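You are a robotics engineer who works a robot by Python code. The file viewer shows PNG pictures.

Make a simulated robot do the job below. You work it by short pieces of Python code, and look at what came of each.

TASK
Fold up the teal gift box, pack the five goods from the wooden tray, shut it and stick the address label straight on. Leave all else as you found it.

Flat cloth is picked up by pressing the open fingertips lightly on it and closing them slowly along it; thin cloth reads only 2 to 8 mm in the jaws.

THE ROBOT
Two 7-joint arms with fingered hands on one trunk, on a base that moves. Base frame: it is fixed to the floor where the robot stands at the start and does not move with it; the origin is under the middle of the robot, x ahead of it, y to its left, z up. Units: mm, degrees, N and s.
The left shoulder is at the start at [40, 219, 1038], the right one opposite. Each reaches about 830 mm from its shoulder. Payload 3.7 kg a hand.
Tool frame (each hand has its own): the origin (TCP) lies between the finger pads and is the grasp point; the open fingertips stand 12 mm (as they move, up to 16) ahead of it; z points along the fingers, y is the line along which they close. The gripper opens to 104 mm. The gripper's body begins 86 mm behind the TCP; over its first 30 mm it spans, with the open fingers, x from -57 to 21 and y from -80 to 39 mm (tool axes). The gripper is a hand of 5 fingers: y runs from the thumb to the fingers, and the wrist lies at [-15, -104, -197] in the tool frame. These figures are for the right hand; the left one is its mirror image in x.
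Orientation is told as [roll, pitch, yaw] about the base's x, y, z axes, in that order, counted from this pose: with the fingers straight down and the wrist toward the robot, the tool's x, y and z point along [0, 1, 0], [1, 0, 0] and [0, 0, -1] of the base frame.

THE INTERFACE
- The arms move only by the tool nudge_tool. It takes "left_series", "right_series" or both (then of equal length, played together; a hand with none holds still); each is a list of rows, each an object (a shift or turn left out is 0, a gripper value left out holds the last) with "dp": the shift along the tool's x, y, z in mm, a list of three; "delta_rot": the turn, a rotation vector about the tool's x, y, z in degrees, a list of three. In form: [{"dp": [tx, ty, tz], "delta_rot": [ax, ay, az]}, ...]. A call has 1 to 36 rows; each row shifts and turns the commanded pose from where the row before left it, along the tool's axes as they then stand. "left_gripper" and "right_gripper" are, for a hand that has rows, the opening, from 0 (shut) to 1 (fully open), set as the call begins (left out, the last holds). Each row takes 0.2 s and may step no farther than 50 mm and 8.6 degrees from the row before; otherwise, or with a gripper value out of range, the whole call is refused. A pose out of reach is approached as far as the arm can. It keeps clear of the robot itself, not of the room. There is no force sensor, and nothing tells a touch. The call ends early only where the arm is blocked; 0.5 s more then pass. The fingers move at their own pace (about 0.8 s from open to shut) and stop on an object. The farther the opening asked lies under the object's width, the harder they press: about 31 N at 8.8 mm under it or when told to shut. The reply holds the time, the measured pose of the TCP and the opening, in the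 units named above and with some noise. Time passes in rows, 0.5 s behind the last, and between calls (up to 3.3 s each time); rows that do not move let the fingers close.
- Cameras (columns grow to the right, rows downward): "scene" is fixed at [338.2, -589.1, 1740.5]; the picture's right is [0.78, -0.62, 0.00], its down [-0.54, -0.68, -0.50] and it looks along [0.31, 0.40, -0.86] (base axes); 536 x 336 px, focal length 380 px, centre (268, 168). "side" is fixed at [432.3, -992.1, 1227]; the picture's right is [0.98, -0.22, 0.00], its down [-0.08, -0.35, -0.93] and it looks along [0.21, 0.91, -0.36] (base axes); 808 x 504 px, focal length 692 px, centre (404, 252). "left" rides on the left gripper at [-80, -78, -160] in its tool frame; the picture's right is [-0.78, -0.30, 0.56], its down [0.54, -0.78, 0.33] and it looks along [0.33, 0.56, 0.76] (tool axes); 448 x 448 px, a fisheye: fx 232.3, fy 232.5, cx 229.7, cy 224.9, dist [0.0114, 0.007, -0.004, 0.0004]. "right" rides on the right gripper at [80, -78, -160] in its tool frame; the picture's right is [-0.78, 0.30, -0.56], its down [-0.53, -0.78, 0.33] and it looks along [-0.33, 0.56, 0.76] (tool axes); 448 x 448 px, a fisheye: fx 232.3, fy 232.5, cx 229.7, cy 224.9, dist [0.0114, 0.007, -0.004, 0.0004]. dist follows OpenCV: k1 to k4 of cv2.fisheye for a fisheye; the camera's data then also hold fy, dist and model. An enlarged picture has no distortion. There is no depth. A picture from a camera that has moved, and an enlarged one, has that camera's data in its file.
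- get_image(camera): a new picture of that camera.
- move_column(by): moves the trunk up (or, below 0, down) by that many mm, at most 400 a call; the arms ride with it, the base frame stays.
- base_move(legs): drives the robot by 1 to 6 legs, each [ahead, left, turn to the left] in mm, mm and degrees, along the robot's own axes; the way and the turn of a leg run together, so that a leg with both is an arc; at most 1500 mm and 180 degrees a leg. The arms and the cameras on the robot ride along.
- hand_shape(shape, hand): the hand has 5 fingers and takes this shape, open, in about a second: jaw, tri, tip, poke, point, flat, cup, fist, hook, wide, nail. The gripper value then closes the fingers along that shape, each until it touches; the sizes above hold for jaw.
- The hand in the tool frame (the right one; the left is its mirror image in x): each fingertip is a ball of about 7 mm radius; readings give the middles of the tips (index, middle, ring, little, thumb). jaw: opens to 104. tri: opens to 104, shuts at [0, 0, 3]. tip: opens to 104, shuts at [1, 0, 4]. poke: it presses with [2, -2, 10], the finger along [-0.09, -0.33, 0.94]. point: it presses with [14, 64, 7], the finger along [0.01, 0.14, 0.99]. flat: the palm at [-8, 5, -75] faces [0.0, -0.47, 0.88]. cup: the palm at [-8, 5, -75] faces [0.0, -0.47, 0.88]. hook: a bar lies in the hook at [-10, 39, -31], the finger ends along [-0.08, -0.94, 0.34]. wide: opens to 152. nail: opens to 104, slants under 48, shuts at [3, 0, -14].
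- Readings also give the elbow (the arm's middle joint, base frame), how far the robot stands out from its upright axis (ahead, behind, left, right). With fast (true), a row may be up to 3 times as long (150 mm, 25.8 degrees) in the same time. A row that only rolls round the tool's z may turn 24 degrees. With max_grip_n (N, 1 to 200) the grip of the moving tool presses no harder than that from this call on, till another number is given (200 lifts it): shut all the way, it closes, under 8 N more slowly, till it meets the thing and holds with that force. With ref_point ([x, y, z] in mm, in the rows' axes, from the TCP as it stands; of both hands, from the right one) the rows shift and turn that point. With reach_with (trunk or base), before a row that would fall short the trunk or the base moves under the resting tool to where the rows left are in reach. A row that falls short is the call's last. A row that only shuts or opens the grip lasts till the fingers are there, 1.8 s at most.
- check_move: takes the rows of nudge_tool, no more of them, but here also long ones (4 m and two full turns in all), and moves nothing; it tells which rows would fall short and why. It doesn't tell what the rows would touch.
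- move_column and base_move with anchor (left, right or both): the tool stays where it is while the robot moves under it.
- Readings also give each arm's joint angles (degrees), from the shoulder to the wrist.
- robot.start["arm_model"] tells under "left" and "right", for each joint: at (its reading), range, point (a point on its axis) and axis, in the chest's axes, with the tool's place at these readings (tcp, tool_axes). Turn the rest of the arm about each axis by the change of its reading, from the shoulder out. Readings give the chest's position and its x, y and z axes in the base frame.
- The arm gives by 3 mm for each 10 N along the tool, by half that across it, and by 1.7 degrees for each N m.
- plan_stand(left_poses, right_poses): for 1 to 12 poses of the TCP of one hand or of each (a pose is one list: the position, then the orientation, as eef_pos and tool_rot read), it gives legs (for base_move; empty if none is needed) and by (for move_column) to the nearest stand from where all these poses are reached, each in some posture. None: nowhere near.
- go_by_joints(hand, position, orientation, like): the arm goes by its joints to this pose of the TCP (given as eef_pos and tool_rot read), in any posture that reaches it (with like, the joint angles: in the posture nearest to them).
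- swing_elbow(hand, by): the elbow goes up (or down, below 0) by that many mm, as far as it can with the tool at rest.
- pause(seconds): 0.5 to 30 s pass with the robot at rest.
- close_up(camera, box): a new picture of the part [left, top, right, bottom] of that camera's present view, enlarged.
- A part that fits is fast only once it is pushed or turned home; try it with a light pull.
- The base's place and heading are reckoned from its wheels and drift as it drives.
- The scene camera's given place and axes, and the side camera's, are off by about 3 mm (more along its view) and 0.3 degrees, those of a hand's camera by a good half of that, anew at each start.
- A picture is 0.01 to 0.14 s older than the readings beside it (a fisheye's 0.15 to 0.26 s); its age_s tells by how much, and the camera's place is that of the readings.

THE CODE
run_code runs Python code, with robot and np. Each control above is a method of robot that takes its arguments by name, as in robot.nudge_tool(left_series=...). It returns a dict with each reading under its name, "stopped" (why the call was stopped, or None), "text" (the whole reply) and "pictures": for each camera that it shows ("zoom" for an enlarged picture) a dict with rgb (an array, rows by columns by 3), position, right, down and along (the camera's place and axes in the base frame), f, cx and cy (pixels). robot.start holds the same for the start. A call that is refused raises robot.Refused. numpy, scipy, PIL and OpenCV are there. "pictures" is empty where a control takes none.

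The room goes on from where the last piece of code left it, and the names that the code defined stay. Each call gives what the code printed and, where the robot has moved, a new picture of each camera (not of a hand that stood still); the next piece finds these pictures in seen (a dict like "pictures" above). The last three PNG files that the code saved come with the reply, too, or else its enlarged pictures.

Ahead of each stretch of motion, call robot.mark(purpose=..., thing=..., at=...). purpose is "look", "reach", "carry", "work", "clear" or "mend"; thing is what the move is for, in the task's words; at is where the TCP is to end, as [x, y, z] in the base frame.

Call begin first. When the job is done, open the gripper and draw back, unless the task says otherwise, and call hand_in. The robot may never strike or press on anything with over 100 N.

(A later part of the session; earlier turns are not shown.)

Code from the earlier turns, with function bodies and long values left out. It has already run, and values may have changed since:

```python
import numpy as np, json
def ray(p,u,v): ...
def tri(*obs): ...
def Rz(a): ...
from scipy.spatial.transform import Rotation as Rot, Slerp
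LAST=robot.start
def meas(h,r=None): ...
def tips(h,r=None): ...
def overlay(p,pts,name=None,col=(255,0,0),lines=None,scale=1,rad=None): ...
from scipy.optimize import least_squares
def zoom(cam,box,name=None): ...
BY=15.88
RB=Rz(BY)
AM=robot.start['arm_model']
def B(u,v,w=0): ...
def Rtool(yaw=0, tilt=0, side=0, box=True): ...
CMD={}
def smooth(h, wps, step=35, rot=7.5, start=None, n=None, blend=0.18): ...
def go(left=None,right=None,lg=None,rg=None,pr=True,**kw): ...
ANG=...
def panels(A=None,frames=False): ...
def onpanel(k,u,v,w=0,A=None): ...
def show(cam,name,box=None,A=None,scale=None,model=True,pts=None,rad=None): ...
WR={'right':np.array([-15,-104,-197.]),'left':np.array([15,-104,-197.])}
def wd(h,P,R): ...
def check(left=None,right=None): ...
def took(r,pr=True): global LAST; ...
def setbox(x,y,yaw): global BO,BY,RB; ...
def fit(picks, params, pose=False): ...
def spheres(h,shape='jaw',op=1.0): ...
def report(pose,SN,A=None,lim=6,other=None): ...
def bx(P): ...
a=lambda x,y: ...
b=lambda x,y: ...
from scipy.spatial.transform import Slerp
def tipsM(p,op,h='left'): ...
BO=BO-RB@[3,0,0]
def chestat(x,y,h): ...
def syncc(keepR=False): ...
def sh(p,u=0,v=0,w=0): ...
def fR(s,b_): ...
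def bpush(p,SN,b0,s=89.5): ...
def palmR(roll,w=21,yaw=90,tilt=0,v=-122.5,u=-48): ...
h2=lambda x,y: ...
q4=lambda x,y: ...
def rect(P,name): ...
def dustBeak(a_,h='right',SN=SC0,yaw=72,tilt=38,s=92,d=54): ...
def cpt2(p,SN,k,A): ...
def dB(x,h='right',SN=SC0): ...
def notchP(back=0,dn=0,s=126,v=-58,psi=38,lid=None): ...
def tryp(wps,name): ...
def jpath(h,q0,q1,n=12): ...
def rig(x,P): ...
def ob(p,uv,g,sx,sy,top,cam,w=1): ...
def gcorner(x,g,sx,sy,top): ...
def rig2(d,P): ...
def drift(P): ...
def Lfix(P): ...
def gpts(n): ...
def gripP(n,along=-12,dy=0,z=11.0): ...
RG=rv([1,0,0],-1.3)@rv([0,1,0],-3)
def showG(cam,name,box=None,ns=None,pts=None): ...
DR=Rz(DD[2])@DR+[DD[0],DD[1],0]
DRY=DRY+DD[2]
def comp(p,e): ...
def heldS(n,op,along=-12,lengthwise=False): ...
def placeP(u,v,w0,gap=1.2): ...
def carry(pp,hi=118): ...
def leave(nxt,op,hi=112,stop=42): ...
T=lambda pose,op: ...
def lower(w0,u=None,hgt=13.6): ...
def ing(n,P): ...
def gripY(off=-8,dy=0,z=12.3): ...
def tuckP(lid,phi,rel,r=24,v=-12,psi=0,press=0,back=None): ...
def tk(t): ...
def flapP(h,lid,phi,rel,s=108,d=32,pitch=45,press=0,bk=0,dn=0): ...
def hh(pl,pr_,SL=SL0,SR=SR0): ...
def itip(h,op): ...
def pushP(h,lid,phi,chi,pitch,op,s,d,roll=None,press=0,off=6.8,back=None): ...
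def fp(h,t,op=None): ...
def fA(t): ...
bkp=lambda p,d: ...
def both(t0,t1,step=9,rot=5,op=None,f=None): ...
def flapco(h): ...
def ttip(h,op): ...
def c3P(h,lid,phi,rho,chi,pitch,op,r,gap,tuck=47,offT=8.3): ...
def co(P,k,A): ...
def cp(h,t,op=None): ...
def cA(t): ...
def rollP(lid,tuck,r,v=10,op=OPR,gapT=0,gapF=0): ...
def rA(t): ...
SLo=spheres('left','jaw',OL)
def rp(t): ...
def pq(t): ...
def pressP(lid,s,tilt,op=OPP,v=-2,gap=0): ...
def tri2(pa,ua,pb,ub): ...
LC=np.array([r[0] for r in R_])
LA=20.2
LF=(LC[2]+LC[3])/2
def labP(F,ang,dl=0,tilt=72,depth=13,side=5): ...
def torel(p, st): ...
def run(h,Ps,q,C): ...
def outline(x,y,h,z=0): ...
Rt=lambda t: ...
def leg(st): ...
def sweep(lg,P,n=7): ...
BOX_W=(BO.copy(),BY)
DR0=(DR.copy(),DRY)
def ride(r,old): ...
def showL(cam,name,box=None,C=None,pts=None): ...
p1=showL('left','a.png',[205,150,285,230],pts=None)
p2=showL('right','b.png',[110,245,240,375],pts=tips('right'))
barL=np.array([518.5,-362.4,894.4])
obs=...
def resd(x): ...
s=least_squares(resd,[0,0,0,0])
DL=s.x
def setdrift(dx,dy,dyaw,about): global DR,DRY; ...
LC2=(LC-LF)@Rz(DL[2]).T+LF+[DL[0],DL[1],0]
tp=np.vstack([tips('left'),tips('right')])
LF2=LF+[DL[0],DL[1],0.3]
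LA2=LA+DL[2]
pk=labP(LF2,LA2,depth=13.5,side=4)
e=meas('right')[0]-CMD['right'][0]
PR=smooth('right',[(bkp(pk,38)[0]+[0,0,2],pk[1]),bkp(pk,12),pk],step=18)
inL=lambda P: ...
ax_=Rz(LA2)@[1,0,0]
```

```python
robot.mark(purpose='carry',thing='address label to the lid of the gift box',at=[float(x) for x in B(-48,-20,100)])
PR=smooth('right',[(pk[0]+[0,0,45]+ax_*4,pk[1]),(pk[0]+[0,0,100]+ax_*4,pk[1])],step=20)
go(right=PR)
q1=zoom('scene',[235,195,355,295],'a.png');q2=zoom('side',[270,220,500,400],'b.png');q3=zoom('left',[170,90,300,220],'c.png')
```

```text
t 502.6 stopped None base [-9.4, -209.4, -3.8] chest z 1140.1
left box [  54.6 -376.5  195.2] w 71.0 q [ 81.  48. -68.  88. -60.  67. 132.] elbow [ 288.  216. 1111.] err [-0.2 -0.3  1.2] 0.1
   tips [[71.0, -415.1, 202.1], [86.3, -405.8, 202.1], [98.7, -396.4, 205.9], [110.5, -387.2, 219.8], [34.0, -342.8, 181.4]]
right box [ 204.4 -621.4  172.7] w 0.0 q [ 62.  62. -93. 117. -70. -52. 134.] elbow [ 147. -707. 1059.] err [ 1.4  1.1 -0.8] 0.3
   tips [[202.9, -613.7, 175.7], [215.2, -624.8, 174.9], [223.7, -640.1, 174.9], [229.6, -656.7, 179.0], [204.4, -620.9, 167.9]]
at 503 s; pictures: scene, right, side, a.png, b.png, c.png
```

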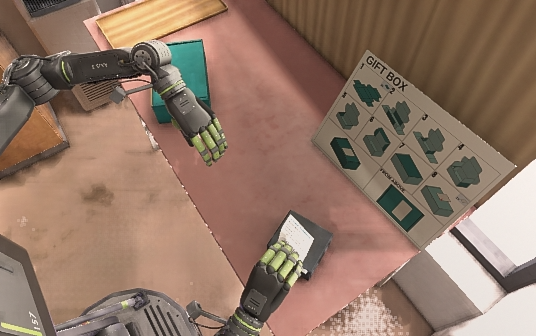

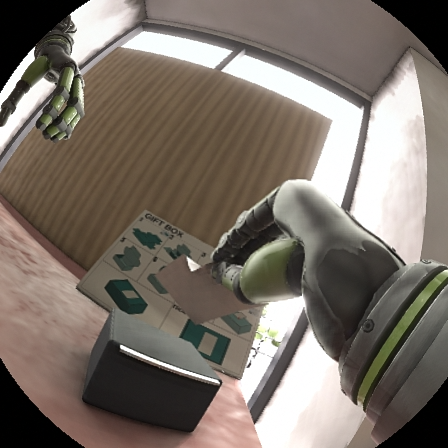

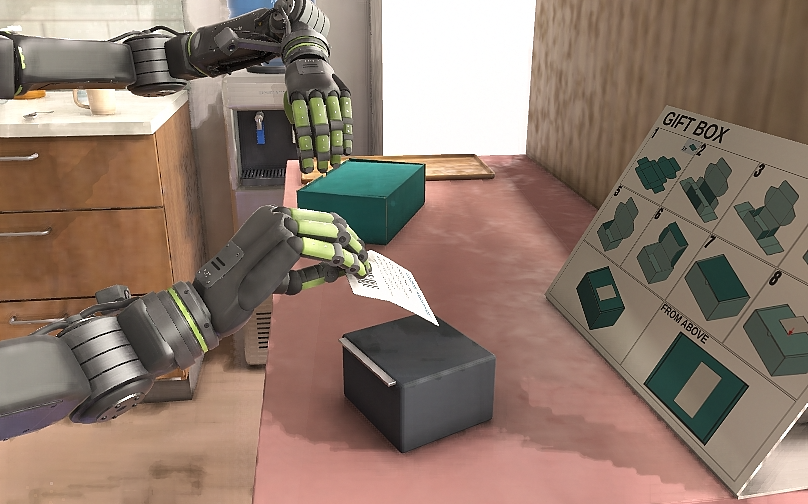

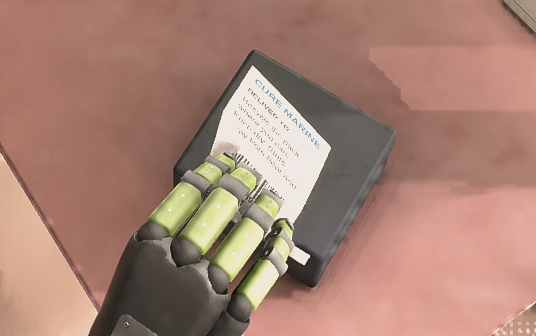

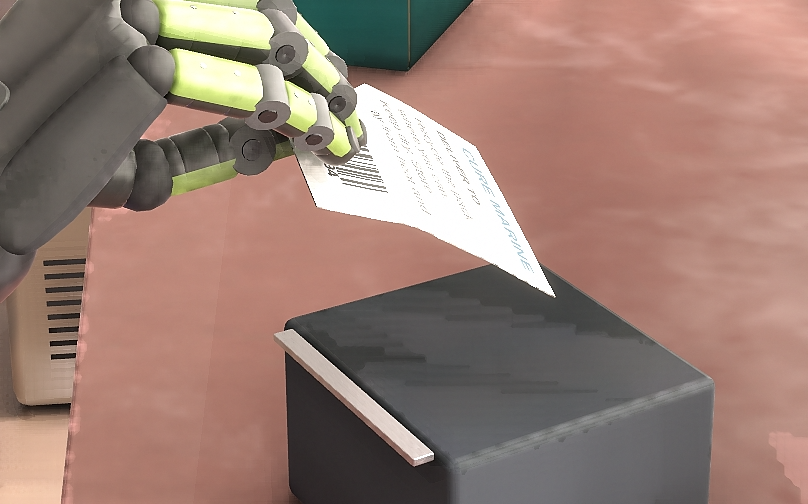

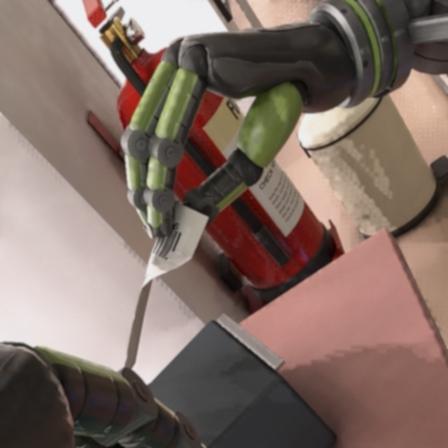

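```python
q4=zoom('right',[150,240,260,340],'c.png')
pts={'farR':tri((q1,331,148),(q2,555,296)),'farL':tri((q1,253,66),(q2,473,145)),'kinkR':tri((q1,308,196),(q2,415,225)),'kinkL':tri((q1,223,110),(q2,368,84),(q3,143,286))}
pm,Rm_=meas('right')
for k,(P,r_) in pts.items():print(k,P,r_,'label axes',inL(P),'tool',(Rm_.T@(P-pm)).round(1))
print(np.linalg.norm(pts['farR'][0]-pts['farL'][0]),np.linalg.norm(pts['farR'][0]-pts['kinkR'][0]),np.linalg.norm(pts['farL'][0]-pts['kinkL'][0]))
print([(Rm_.T@(t-pm)).round(1) for t in tips('right')])
q5=zoom('side',[335,240,445,335],'b.png');q6=zoom('scene',[262,205,322,265],'a.png')
```

```text
farR [ 603.  -404.7  925.6] [0.2, 0.2] label axes [ 93.1 -28.3  30.2] tool [-32.3 -42.4  95.2]
farL [ 589.9 -336.   954.8] [0.3, 0.3] label axes [104.   40.8  59.4] tool [ 36.8 -11.4  96.6]
kinkR [ 553.5 -428.4  969. ] [3.7, 3.7] label axes [ 38.5 -33.9  73.6] tool [-37.7 -18.2  29.7]
kinkL [ 545.8 -359.2  991.3] [0.9, 1.2, 0.7] label axes [54.6 33.8 95.9] tool [30.1  7.9 38.3]
75.78878545009147 69.9678497597289 61.76811475186855
[array([6.2, 4.3, 3.6]), array([-10.4,   3.5,   3.6]), array([-26.9,   1.7,  -2. ]), array([-42.2,   3. , -11.5]), array([ 0.3, -4.5,  1.8])]
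at 503 s; pictures: c.png, b.png, a.png
```

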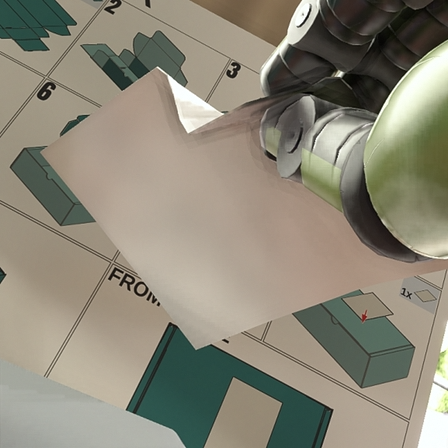

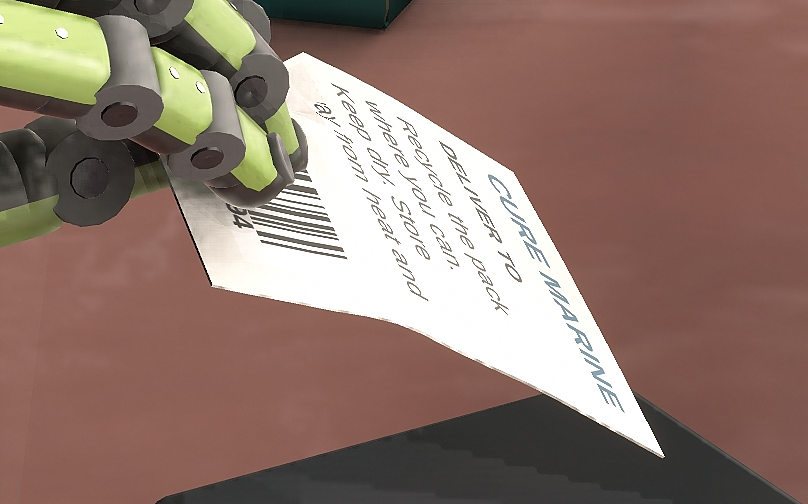

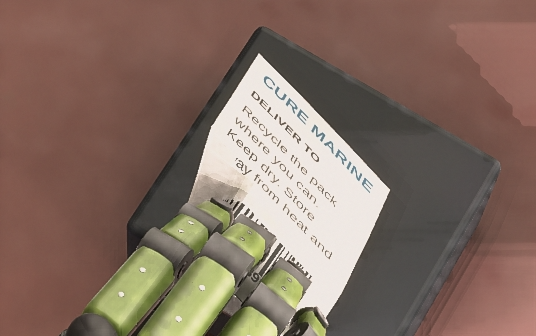

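```python
FRt,FLt=[Rm_.T@(pts[k][0]-pm) for k in('farR','farL')]
Wt=(FLt-FRt)/np.linalg.norm(FLt-FRt);FCt=(FLt+FRt)/2
def labR(tilt,W=None):
    W=Wt if W is None else W
    z=np.array([0,0,1.]);z=z-W*(z@W);z/=np.linalg.norm(z);Fm=np.c_[W,np.cross(z,W),z]   # label frame in the tool frame
    return Rtool(0,tilt)@Fm.T
WL=80.0
def layP(h,tilt=65,u=-42.5,v=-20):
    R=labR(tilt);c=np.array([-4.3,-1.5,3.0])     # label's centre line in the pinch
    return (B(u,v,WL+h)-R@c,R)
ANG.update(back=91,lid=90.3,tuck=88,dustL=90,dustR=90)
print('lid top w',[round(float(onpanel('lid',160+s,0,-3)[2]-823),1) for s in(0,77,154)])
SRp=spheres('right','jaw',-.05)
for h in(70,45,24):
    p=layP(h);print(h,bx(p[0]),'far',bx(p[0]+p[1]@FCt),'wr',bx(p[0]+p[1]@WR['right']),'cam',bx(p[0]+p[1]@np.array([80,-78,-160])),report(p,SRp,None,10))
OPN=.38;SLn=spheres('left','jaw',OPN)
def pinP(u,gap,v=-20): return (B(u-10,v,WL+11.3+gap),Rtool(-90,0)@RG)
for u in(33,):print(tipsM(pinP(u,0),OPN),report(pinP(u,0),SLn,None,5),hh(pinP(u,0),layP(24),SLn,SRp))
qR=np.array(LAST['right_joint angles'],float);qL=np.array(LAST['left_joint angles'],float)
def fromrel(p,st):
    x,y,h=LAST['robot x, y, heading'];Rm=Rz(st[2]-h);return (Rm@(p[0]-[x,y,0])+[st[0],st[1],0],Rm@p[1])
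for st in[(221,496,-30.6),(170,480,-30),(150,430,-25),(130,480,-30),(150,520,-38),(120,380,-22)]:
    C=chestat(*st);r1=fromrel(CMD['right'],st);l1=fromrel(CMD['left'],st)
    Q,e,pt=run('right',smooth('right',[layP(85),layP(24)],start=r1),qR,C);Q2,e2,pt2=run('left',smooth('left',[pinP(33,60),pinP(33,0)],start=l1),qL,C)
    shL=C[0]+Rz(C[1])@np.array(AM['left']['point'][1])
    print(st,'R at',bx(r1[0]),Q[-1].round(),round(e),pt[3].round(),'L at',bx(l1[0]),Q2[-1].round(),round(e2),np.linalg.norm(pinP(33,0)[0]+pinP(33,0)[1]@WR['left']-shL).round())
```

```text
lid top w [81.0, 79.2, 77.5]
70 [-45. -16. 151.] far [ 31. -23.  87.] wr [-261.  -75.  153.] cam [-235.   23.  125.] 
45 [-45. -16. 126.] far [ 31. -23.  62.] wr [-261.  -75.  128.] cam [-235.   23.  100.] 
24 [-45. -16. 105.] far [ 31. -23.  41.] wr [-261.  -75.  107.] cam [-235.   23.   79.] t1/front:5 t1/lid:8 t2/lid:6 t1/tuck:8 t2/tuck:10
[[17, -47, 89], [34, -47, 87], [50, -48, 90], [66, -48, 104], [23, 8, 88]] itip/lid:1 mtip/lid:-0 rtip/lid:3 ttip/lid:-0 (41, 'i1', 'rtip')
(221, 496, -30.6) R at [  44. -153.  173.] [ 47.  35. -95. 127. -55. -77.  72.] 0 [232.  47. 953.] L at [ 22. 134. 194.] [ 84.  19. -85.  72. -70.  62. 139.] 0 516.0
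(170, 480, -30) R at [   9. -186.  173.] [ 51.  28. -93. 118. -51. -76.  73.] 0 [226.  50. 952.] L at [-16. 101. 194.] [ 83.  18. -82.  62. -68.  68. 129.] 0 544.0
(150, 430, -25) R at [  28. -192.  173.] [ 48.  22. -92. 116. -51. -83.  68.] 0 [258.  33. 937.] L at [-21.  91. 194.] [ 83.  18. -81.  60. -66.  72. 124.] 0 548.0
(130, 480, -30) R at [ -26. -205.  173.] [ 54.  23. -93. 111. -48. -73.  75.] 0 [212.  60. 961.] L at [-51.  81. 194.] [ 83.  14. -80.  47. -66.  73. 120.] 0 575.0
(150, 520, -38) R at [ -57. -233.  173.] [ 56.  24. -93. 109. -48. -65.  79.] 0 [176.  90. 968.] L at [-41.  54. 194.] [ 82.  22. -80.  57. -69.  69. 129.] 0 555.0
(120, 380, -22) R at [  31. -221.  173.] [ 48.  14. -90. 109. -51. -85.  66.] 0 [272.  28. 927.] L at [-33.  59. 194.] [ 82.  19. -80.  56. -65.  77. 117.] 0 558.0
at 503 s; pictures: none, as the robot has not moved
```

```python
ST2=(165,470,-28)
lg=leg(ST2);print(lg);print(sweep(lg,pts['farR'][0]))
old=list(LAST['robot x, y, heading'])
r=robot.base_move(legs=[lg]);ride(r,old);took(r)
syncc(True)
DR=DR0[0].copy();DRY=DR0[1];setbox(*BOX_W[0][:2],BOX_W[1])
tp=np.vstack([tips('left'),tips('right')])
p1=show('left','a.png',[210,120,400,340]);p2=show('right','b.png',[0,180,240,420]);p3=show('scene','c.png',[120,0,250,140],pts=tp,rad=7)
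```

```text
[-18.537695741214314, 706.4248141168933, -24.2]
[[  -9. -209.  603. -405.  926.]
 [  -1.  -92.  597. -330.  926.]
 [  17.   25.  595. -255.  926.]
 [  42.  140.  600. -180.  926.]
 [  75.  252.  609. -105.  926.]
 [ 116.  363.  624.  -32.  926.]
 [ 165.  470.  644.   41.  926.]]
t 506.8 stopped None base [169.7, 501.3, -27.0] chest z 1139.5
left box [-33.4 138.5 194.9] w 71.0 q [ 81.  48. -68.  88. -60.  67. 132.] elbow [ 610.  768. 1111.] err [-0.2 -7.3  0.9] 0.2
   tips [[-33.4, 96.5, 201.7], [-15.7, 99.1, 201.8], [-0.6, 102.8, 205.5], [13.8, 106.7, 219.4], [-39.2, 177.6, 181.2]]
right box [   6.5 -144.6  172.8] w 0.0 q [ 62.  62. -93. 117. -70. -52. 134.] elbow [ 112.  -22. 1060.] err [ 0.6 -5.7 -0.7] 0.2
   tips [[8.2, -137.0, 175.8], [15.1, -152.3, 175.3], [16.8, -169.5, 175.0], [15.6, -187.1, 179.1], [6.7, -144.2, 168.0]]
left cmd-meas [ 0.1  1.2 -0.9] cmd-old [-0.1 -6.1  0. ] rot [0. 0. 0.]
right cmd-meas [ 0.  -0.6  1.1] cmd-old [ 0.6 -6.3  0.5] rot [0. 0. 0.]
at 507 s; pictures: scene, right, left, side, a.png, b.png, c.png
```

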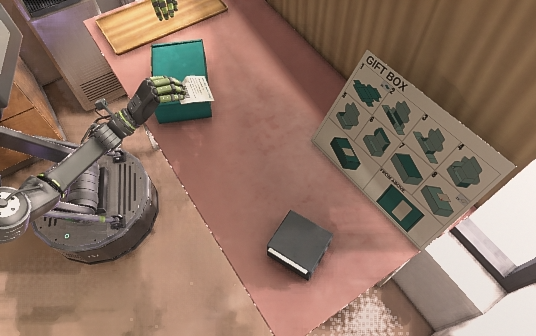

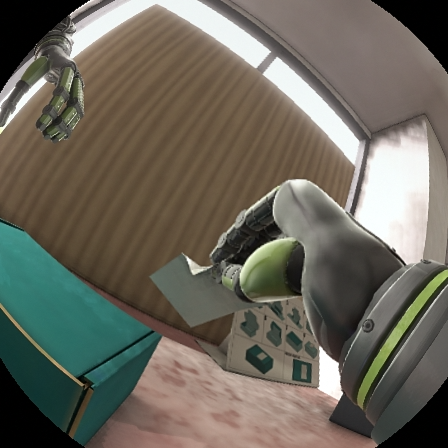

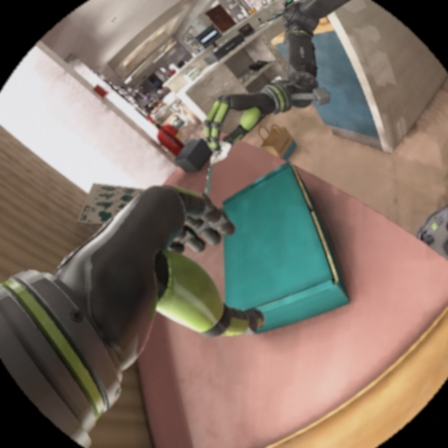

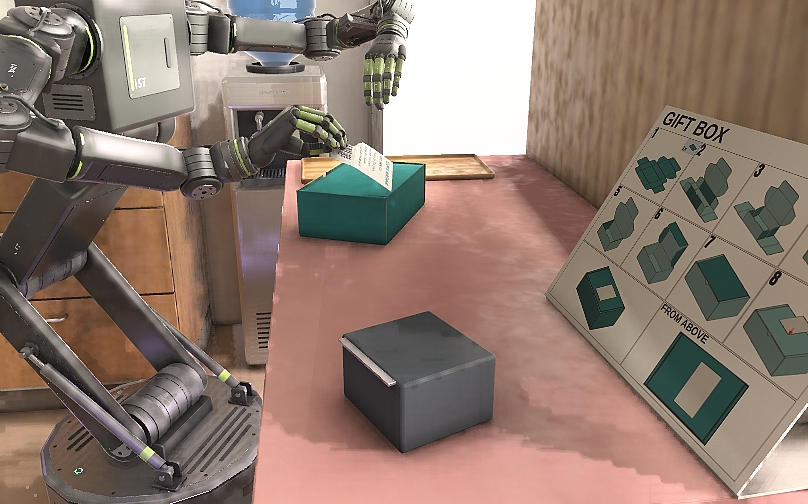

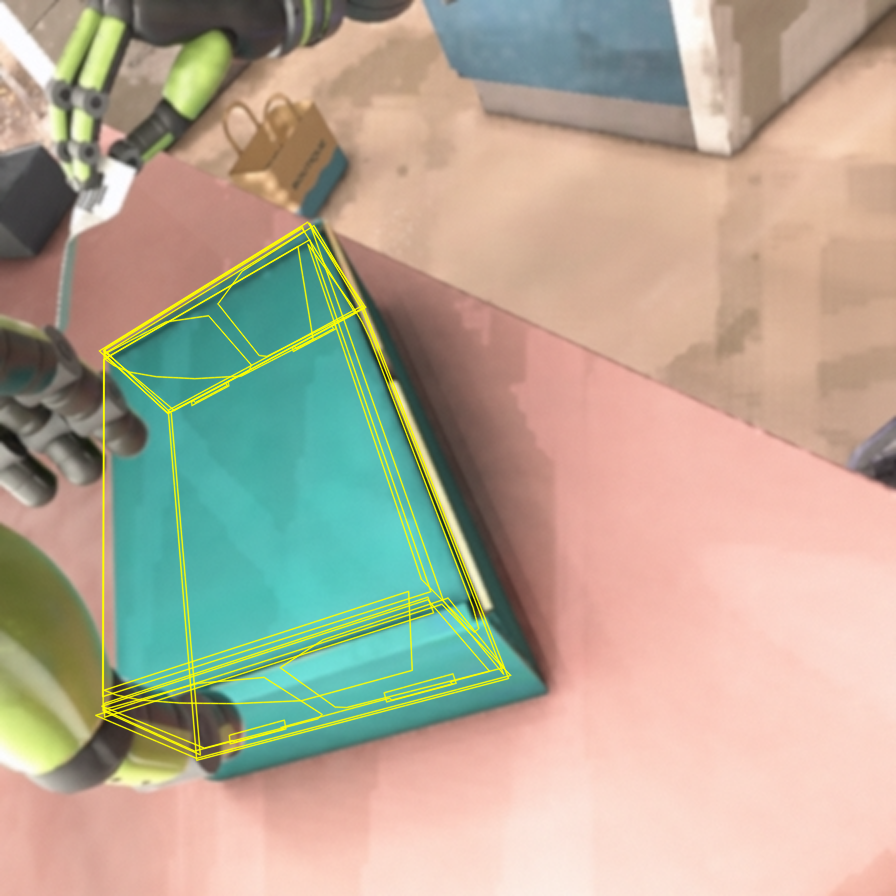

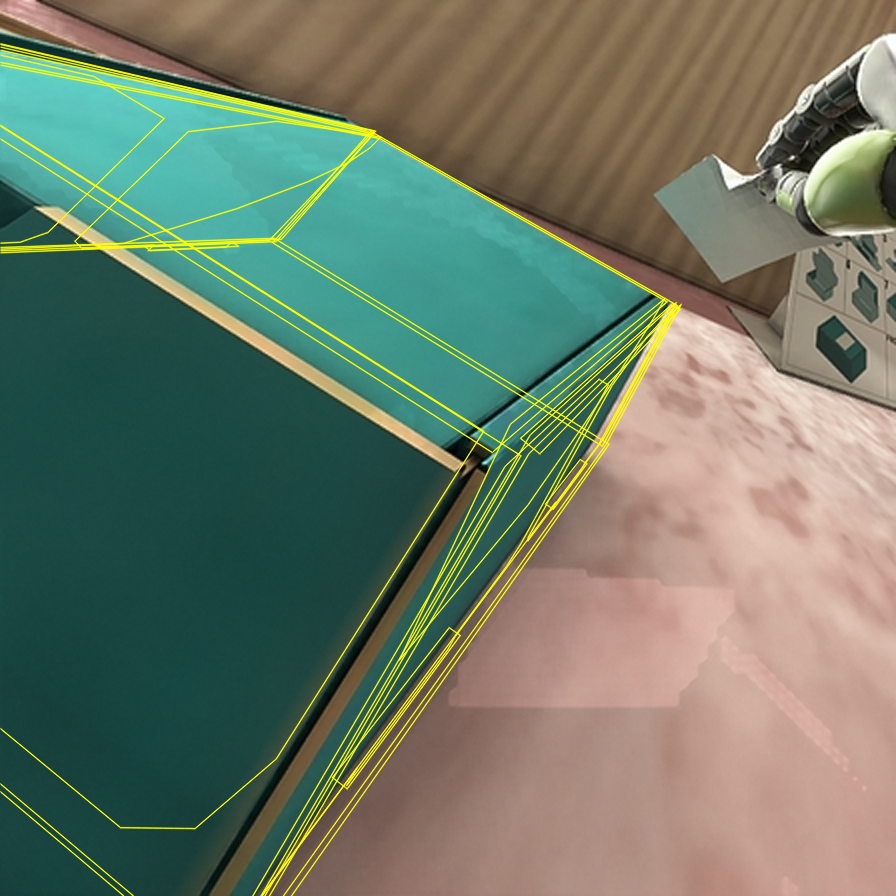

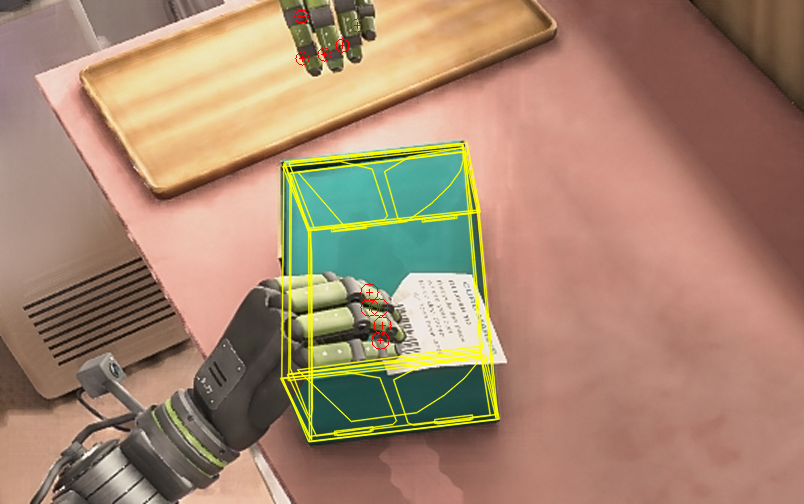

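```python
fit([(p1,b(547,692),'sideL',(-80,124,-3)),(p1,b(220,779),'sideL',(80,124,-3)),(p1,b(491,607),'front',(-160,122.3,-3)),(p1,b(323,221),'sideR',(-80,-206.5,-3)),
     (p2,b(487,474),'sideR',(-80,-206.5,-3)),(p2,b(671,305),'sideR',(80,-206.5,-3)),(p2,b(600,443),'sideR',(80,-124,-3))],[],pose=True)
setdrift(BO[0]-BOX_W[0][0],BO[1]-BOX_W[0][1],BY-BOX_W[1],BOX_W[0])
overlay(p1,None,'a.png',lines=list(panels().values()),scale=2)
p3=show('scene','c.png',[130,0,230,125],pts=tp,rad=7,model=False);p4=show('side','b.png',[280,60,440,210],pts=tp,rad=7,model=False)
```

```text
{} [635.9 253.  823. ] -28.29 res [0.3 1.9 0.9 2.5 0.9 1.3 4.9]
at 507 s; pictures: a.png, c.png, b.png
```

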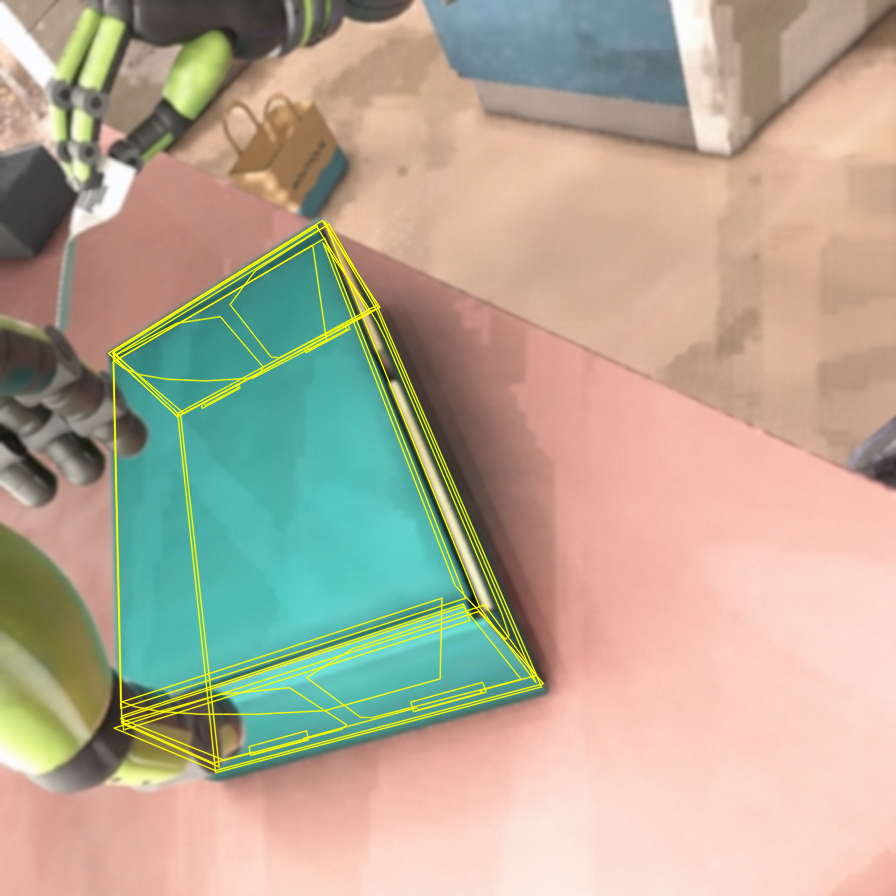

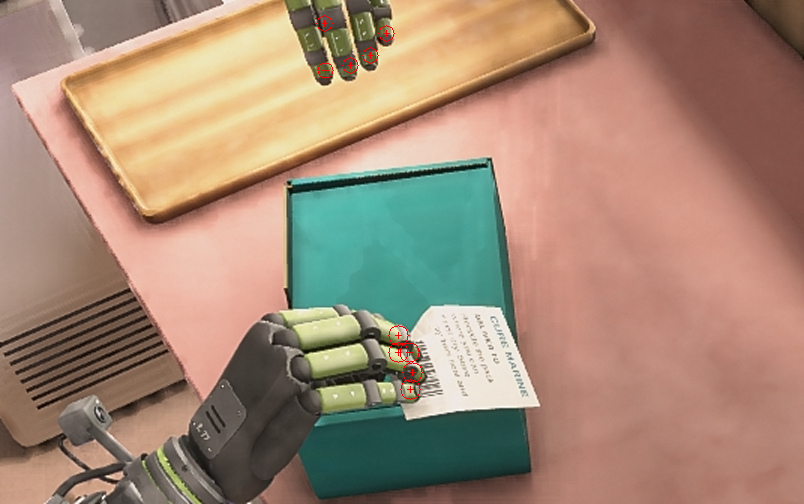

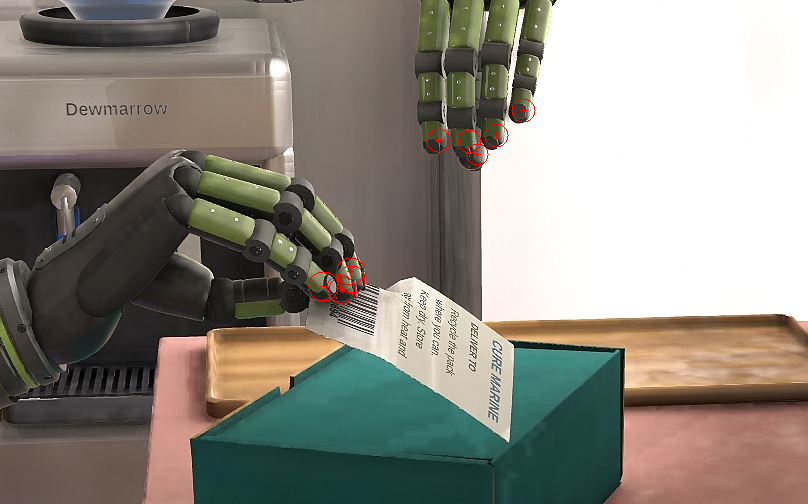

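```python
pm,Rm_=meas('right')
pts={'farR':tri((p3,*a(539,405)),(p4,509,441)),'farL':tri((p3,*a(502,309)),(p4,515,343)),'nearR':tri((p3,*a(406,419)),(p4,306,328)),'kinkL':tri((p3,*a(432,306)),(p4,415,277))}
TL={k:Rm_.T@(P-pm) for k,(P,r_) in pts.items()}
for k,(P,r_) in pts.items():print(k,bx(P),r_,'tool',TL[k].round(1))
Wt=TL['farL']-TL['farR'];print(np.linalg.norm(Wt));Wt/=np.linalg.norm(Wt);FCt=(TL['farL']+TL['farR'])/2;print(Wt.round(3),FCt.round(1),'near centre',(TL['nearR']+38*Wt).round(1))
def farP(u,v,w,tilt=66):
    R=labR(tilt);return (B(u,v,w)-R@FCt,R)
hov=farP(56.3,-20,81+14)
print(bx(hov[0]),bx(hov[0]+hov[1]@WR['right']))
r0=CMD['right'];sl=Slerp([0,1],Rot.from_matrix([r0[1],hov[1]]));Rt=lambda t:sl(t).as_matrix()
PR=smooth('right',[(B(-12,-75,176),Rt(.6)),(hov[0]+[0,0,7],Rt(1)),hov],step=25,rot=6)
for p in PR:print(bx(p[0]),wd('right',*p),'label low',min(bx(p[0]+p[1]@TL[k])[2] for k in('farR','farL')),report(p,SRp,None,15),hh(CMD['left'],p,SLo,SRp))
check(right=PR+[layP(24)])
```

```text
farR [  98. -151.  101.] [0.1, 0.1] tool [-34.2 -44.6  94.5]
farL [ 81. -89. 133.] [0.0, 0.0] tool [ 29.1 -10.9  94.4]
nearR [  17. -202.  161.] [0.3, 0.3] tool [-46.6 -16.9 -14.3]
kinkL [  38. -115.  168.] [0.1, 0.1] tool [24.1  7.3 36.4]
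71.65954228154126
[ 0.883  0.47  -0.   ] [ -2.6 -27.7  94.4] near centre [-13.    1.  -14.4]
[-21.  -5. 155.] [-235.  -67.  157.]
[   5. -131.  175.] 336.0 label low 104.0  (197, 'm2', 'i2')
[  -2. -109.  176.] 322.0 label low 106.0  (174, 'm2', 'i2')
[ -9. -87. 176.] 313.0 label low 107.0  (150, 'm2', 'i1')
[-14. -64. 176.] 309.0 label low 109.0  (126, 'm2', 'i1')
[-18. -35. 173.] 314.0 label low 109.0  (96, 'itip', 'i1')
[-20. -11. 167.] 324.0 label low 106.0  (70, 'itip', 'i1')
[-21.  -5. 155.] 333.0 label low 95.0  (64, 'itip', 'i1')
check 8 rows: ok
at 507 s; pictures: scene, side
```

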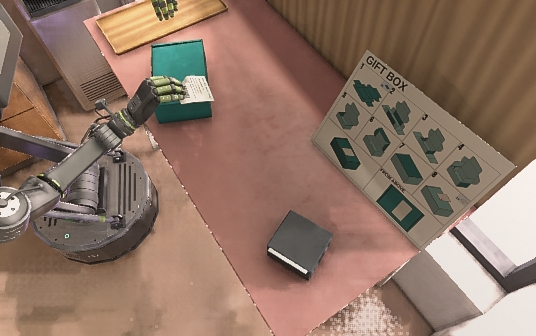

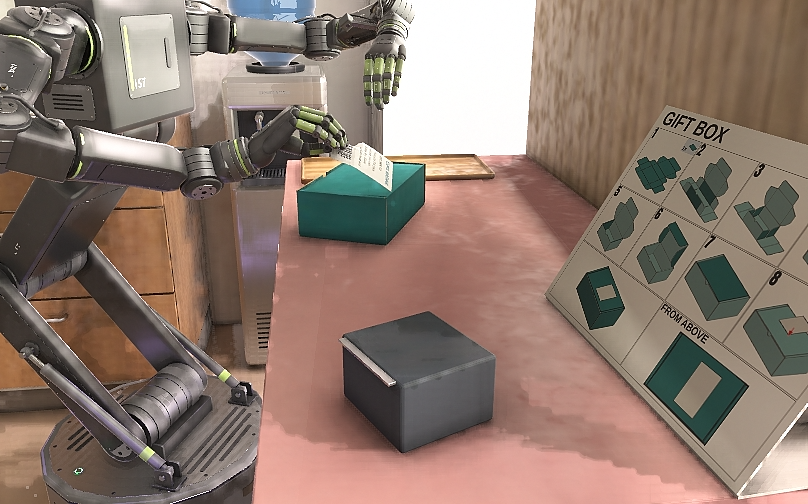

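```python
lp=sh(pinP(33,52),0,95,0)
PL=smooth('left',[lp],n=len(PR));PR2=PR+[PR[-1]]
print([hh(a_,b_,SLo,SRp)[0] for a_,b_ in zip(PL,PR)])
robot.mark(purpose='carry',thing='address label onto the lid of the gift box',at=[float(x) for x in layP(24)[0]])
go(left=PL,right=PR2,lg=OPN)
TG=np.array([B(u,v,81+(u-79)*.022) for u,v in((56.3,18),(56.3,-58),(-57.7,-58),(-57.7,18))])
p3=showL('scene','a.png',[145,35,220,115],C=TG);p4=showL('side','b.png',[295,100,430,215],C=TG);p5=showL('left','c.png',[215,120,385,290],C=TG)
```

```text
[187, 155, 123, 93, 62, 38, 30]
t 509.5 stopped None base [169.7, 501.4, -27.0] chest z 1139.4
left box [ 22.1  75.2 144.9] w 39.7 q [ 85.  26. -76.  65. -67.  77. 127.] elbow [ 620.  651. 1121.] err [-0.9  0.2  1.6] 0.4
   tips [[15.4, 48.6, 141.3], [33.2, 48.2, 142.5], [49.3, 48.1, 144.3], [64.4, 45.7, 155.8], [22.0, 104.0, 140.7]]
right box [-22.   -4.7 156.2] w 0.0 q [ 64.  30. -97. 123. -40. -80.  70.] elbow [ 265.   40. 1014.] err [-1.5 -0.   1.5] 0.4
   tips [[-18.4, 2.8, 155.5], [-15.1, -13.4, 161.6], [-18.0, -27.6, 169.9], [-23.1, -40.5, 181.4], [-22.1, -6.5, 151.7]]
at 510 s; pictures: scene, right, left, side, a.png, b.png, c.png
```

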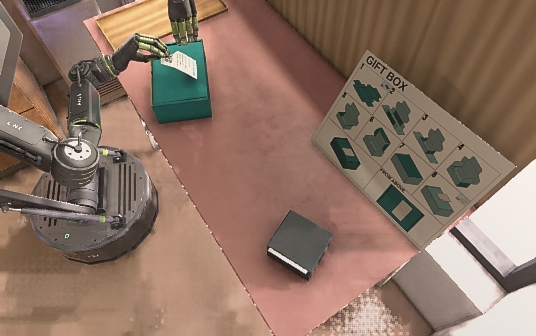

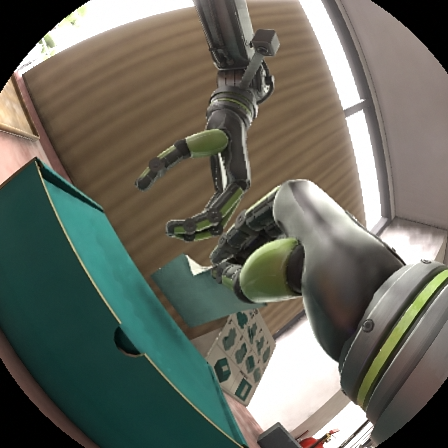

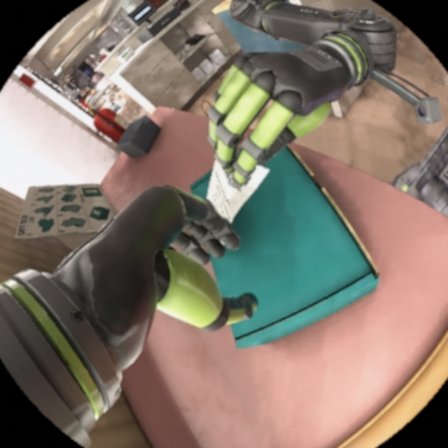

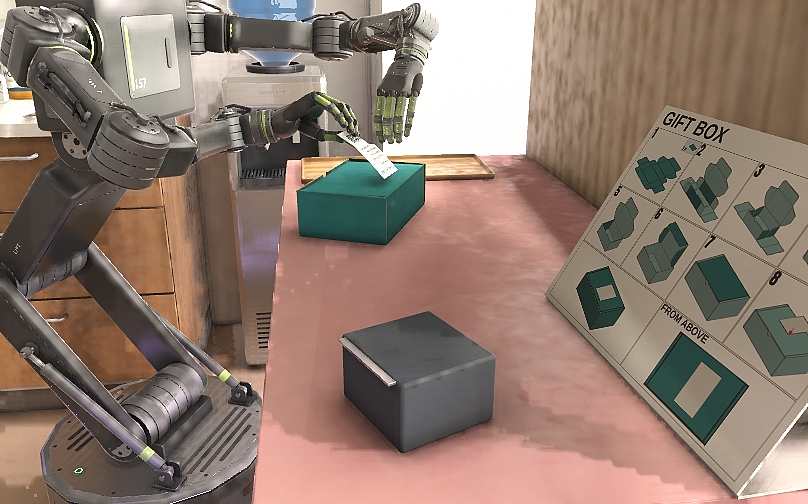

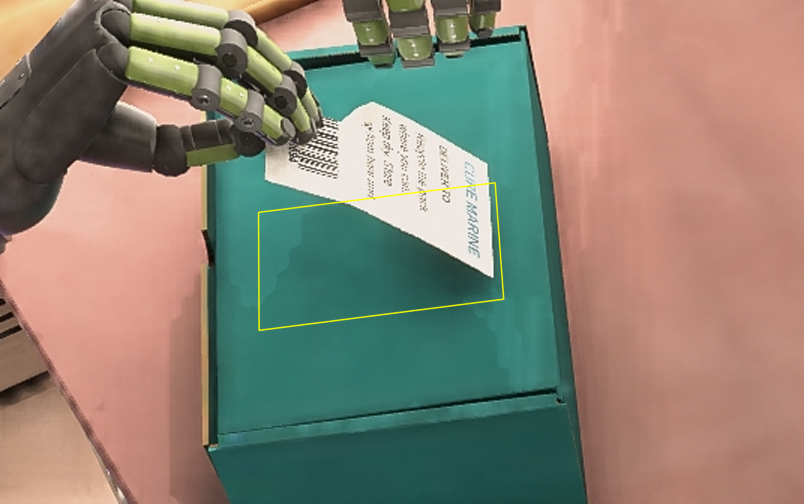

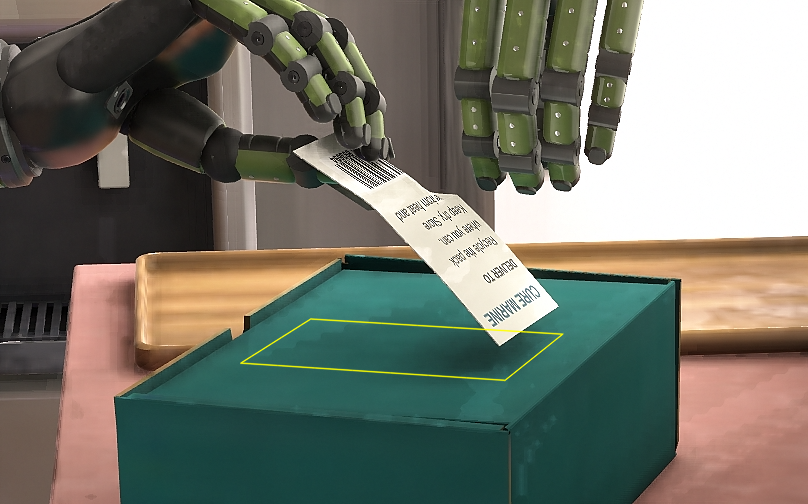

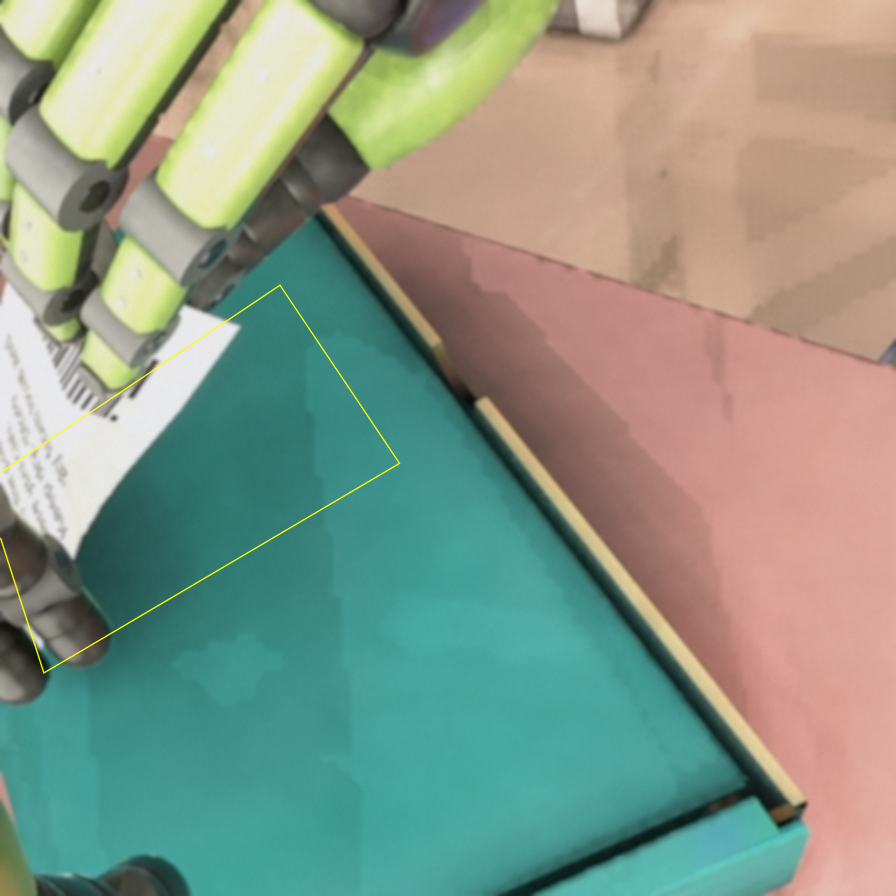

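```python
bf=lambda P:((np.array(P)-BO)@RB).round(1)
pts={'farR':tri((p3,*a(493,277)),(p4,499,346)),'farL':tri((p3,*a(487,163)),(p4,559,306)),'nearR':tri((p3,*a(266,179)),(p4,293,152)),'kinkL':tri((p3,*a(373,102)),(p4,462,197)),'kinkR':tri((p3,*a(357,205)),(p4,378,210))}
for k,(P,r_) in pts.items():print(k,bf(P),r_)
# the box in the same two pictures
for nm,s_,d_ in[('right wall back top',(566,404),(510,431)),('right wall front top',(208,447),(114,399)),('left wall back top',(526,26),(682,279)),('lid back right',(558,393),(503,423)),('lid back left',(520,41),(668,284))]:
    P,r_=tri((p3,*a(*s_)),(p4,*d_));print(nm,bf(P),r_)
o,d=ray(p5,*b(239,326));print([bf(o+d*t) for t in(215,225,235,245)],bf(o))
p6=zoom('right',[135,235,255,345],'c.png')
```

```text
farR [ 53.7 -56.5  93.8] [0.1, 0.1]
farL [54.5 19.5 91.9] [0.1, 0.1]
nearR [-33.  -54.3 165.5] [0.2, 0.2]
kinkL [  9.8  22.2 134.4] [0.9, 0.9]
kinkR [  2.1 -53.6 144.3] [0.1, 0.1]
right wall back top [  81.2 -126.2   80.7] [0.2, 0.2]
right wall front top [ -80.8 -126.6   79.3] [0.7, 0.7]
left wall back top [ 78.2 125.7  80.6] [0.5, 0.5]
lid back right [  77.5 -121.    82.3] [0.6, 0.6]
lid back left [ 74.6 115.5  80.4] [0.5, 0.5]
[array([-44.1,  11.9, 148.5]), array([-43.8,   5.1, 141.2]), array([-43.5,  -1.7, 133.9]), array([-43.2,  -8.5, 126.5])] [-50.6 157.9 306.2]
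at 510 s; pictures: c.png
```

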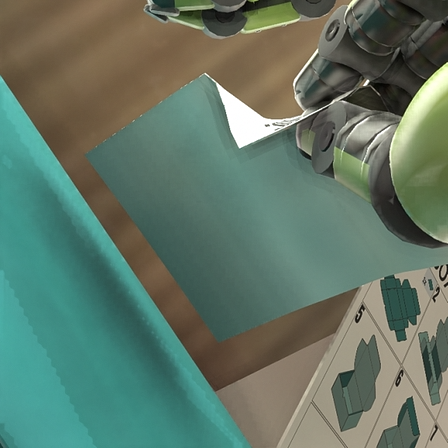

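```python
c0=CMD['right'];m0=bf(meas('right')[0]);Rn=Rz(1.0)@c0[1]
rel=lambda u,v,w:(c0[0]+RB@(np.array([u,v,w])-m0),Rn)
PR=smooth('right',[rel(-19.8,-7.5,149),rel(-20,-7.5,143),rel(-30,-7.5,127),rel(-38,-7.5,111),rel(-40,-7.5,105.5)],step=7)
print(report(PR[-1],SRp,None,12))
go(right=PR+[PR[-1]])
p3=showL('scene','a.png',[145,35,220,115],C=TG);p4=showL('side','b.png',[295,120,430,215],C=TG);p5=showL('left','c.png',[195,130,365,300],C=TG)
```

```text
t1/front:5 t1/lid:7 t2/lid:5 ttip/lid:11 t1/tuck:8
t 511.9 stopped None base [169.7, 501.4, -27.0] chest z 1140.5
left box [ 22.   75.1 145. ] w 39.7 q [ 85.  26. -76.  65. -67.  77. 127.] elbow [ 620.  651. 1121.] err [-1.   0.1  1.7] 0.4
   tips [[15.3, 48.5, 141.4], [33.1, 48.1, 142.6], [49.2, 48.1, 144.4], [64.3, 45.6, 155.9], [21.9, 103.9, 140.8]]
right box [-40.6  -7.8 106.7] w 0.0 q [  59.   30. -102.  120.  -49.  -81.   75.] elbow [254.  48. 989.] err [-2.  -0.4  2.7] 0.3
   tips [[-37.0, -0.3, 106.0], [-34.5, -16.0, 112.8], [-36.3, -30.7, 120.4], [-41.4, -43.7, 131.9], [-40.4, -8.9, 105.5]]
at 512 s; pictures: scene, right, side, a.png, b.png, c.png
```

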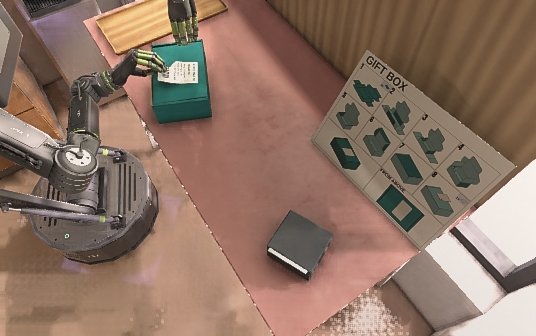

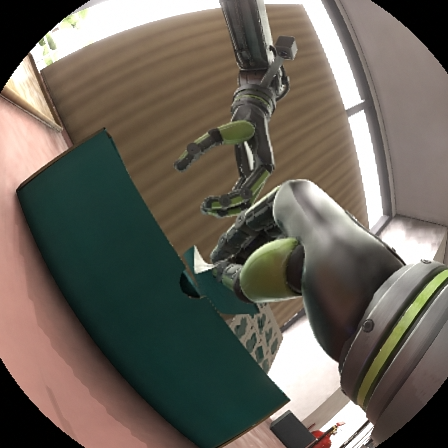

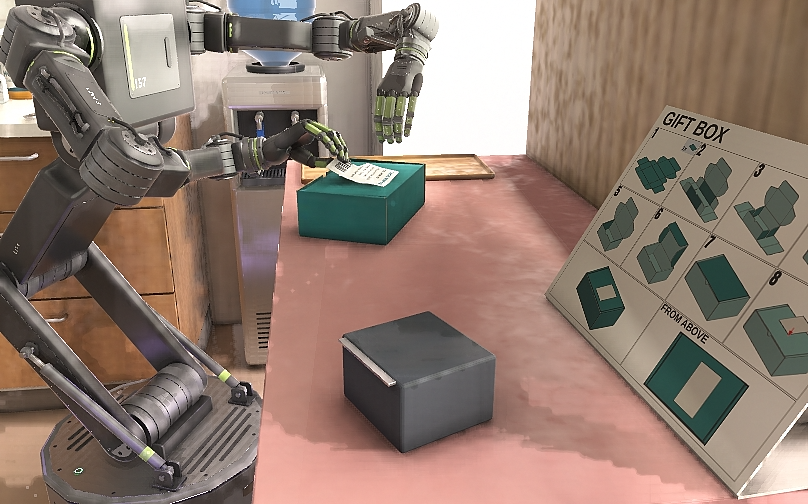

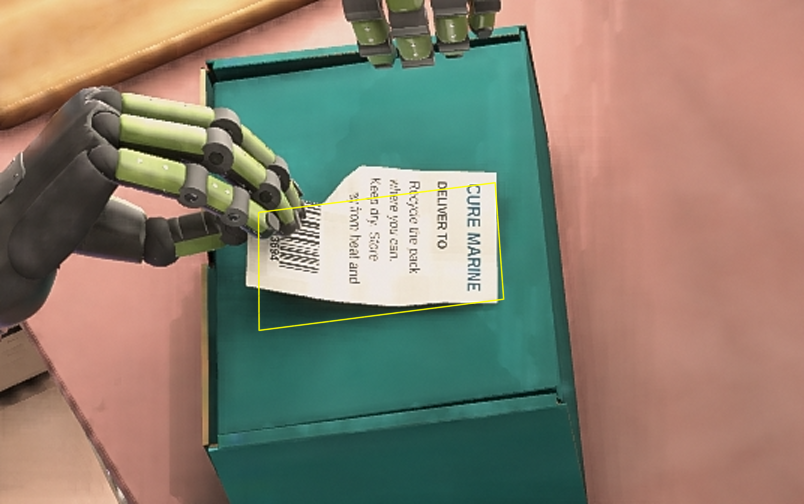

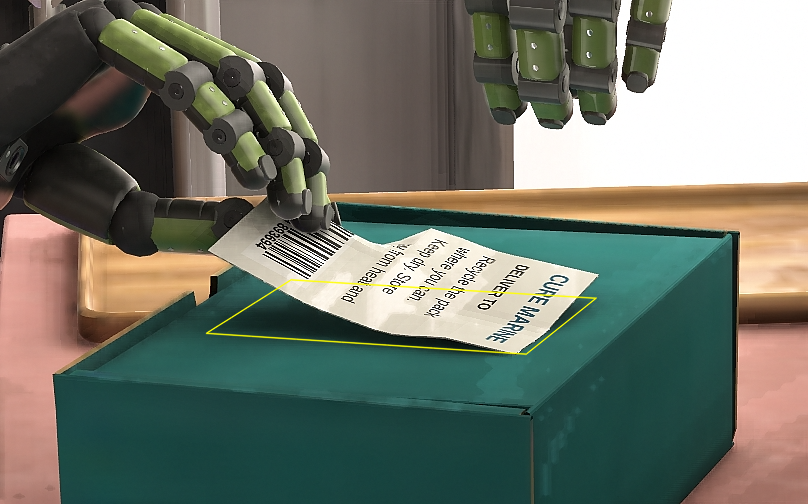

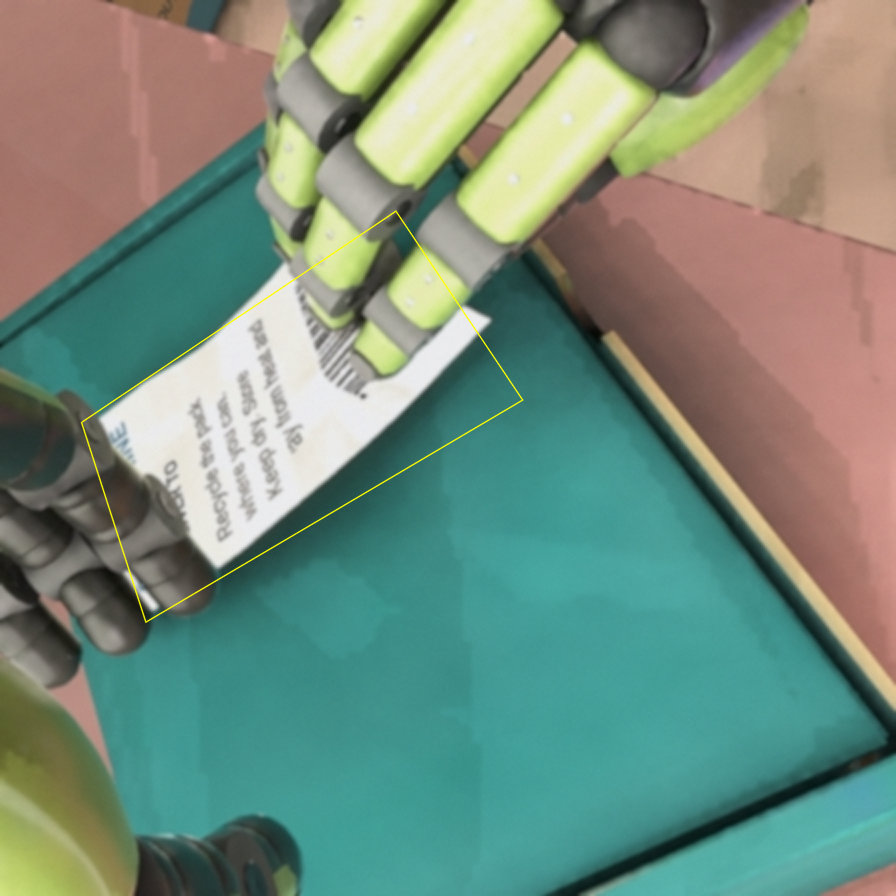

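```python
pts={'farR':tri((p3,*a(497,301)),(p4,517,353)),'farL':tri((p3,*a(496,172)),(p4,598,273)),'nearR':tri((p3,*a(247,286)),(p4,209,252)),'kinkL':tri((p3,*a(360,166)),(p4,438,229)),'kinkR':tri((p3,*a(376,305)),(p4,388,333))}
for k,(P,r_) in pts.items():print(k,bf(P),r_)
o,d=ray(p5,*b(491,319));print([bf(o+d*t) for t in(235,245,255,265)])
p6=zoom('right',[165,225,275,335],'c.png');p7=zoom('side',[320,150,405,195],'b.png');p8=zoom('scene',[155,54,205,90],'a.png')
```

```text
farR [ 53.5 -58.9  80.7] [0.1, 0.1]
farL [58.3 14.6 90.3] [0.1, 0.1]
nearR [-56.  -56.8 105.7] [0.0, 0.0]
kinkL [-3.3 19.2 99.8] [1.3, 1.3]
kinkR [  0.5 -49.3  79.5] [4.0, 4.0]
[array([-60.4,  20.1, 116.2]), array([-60.8,  14.2, 108.1]), array([-61.2,   8.4, 100. ]), array([-61.6,   2.5,  91.9])]
at 512 s; pictures: c.png, b.png, a.png
```

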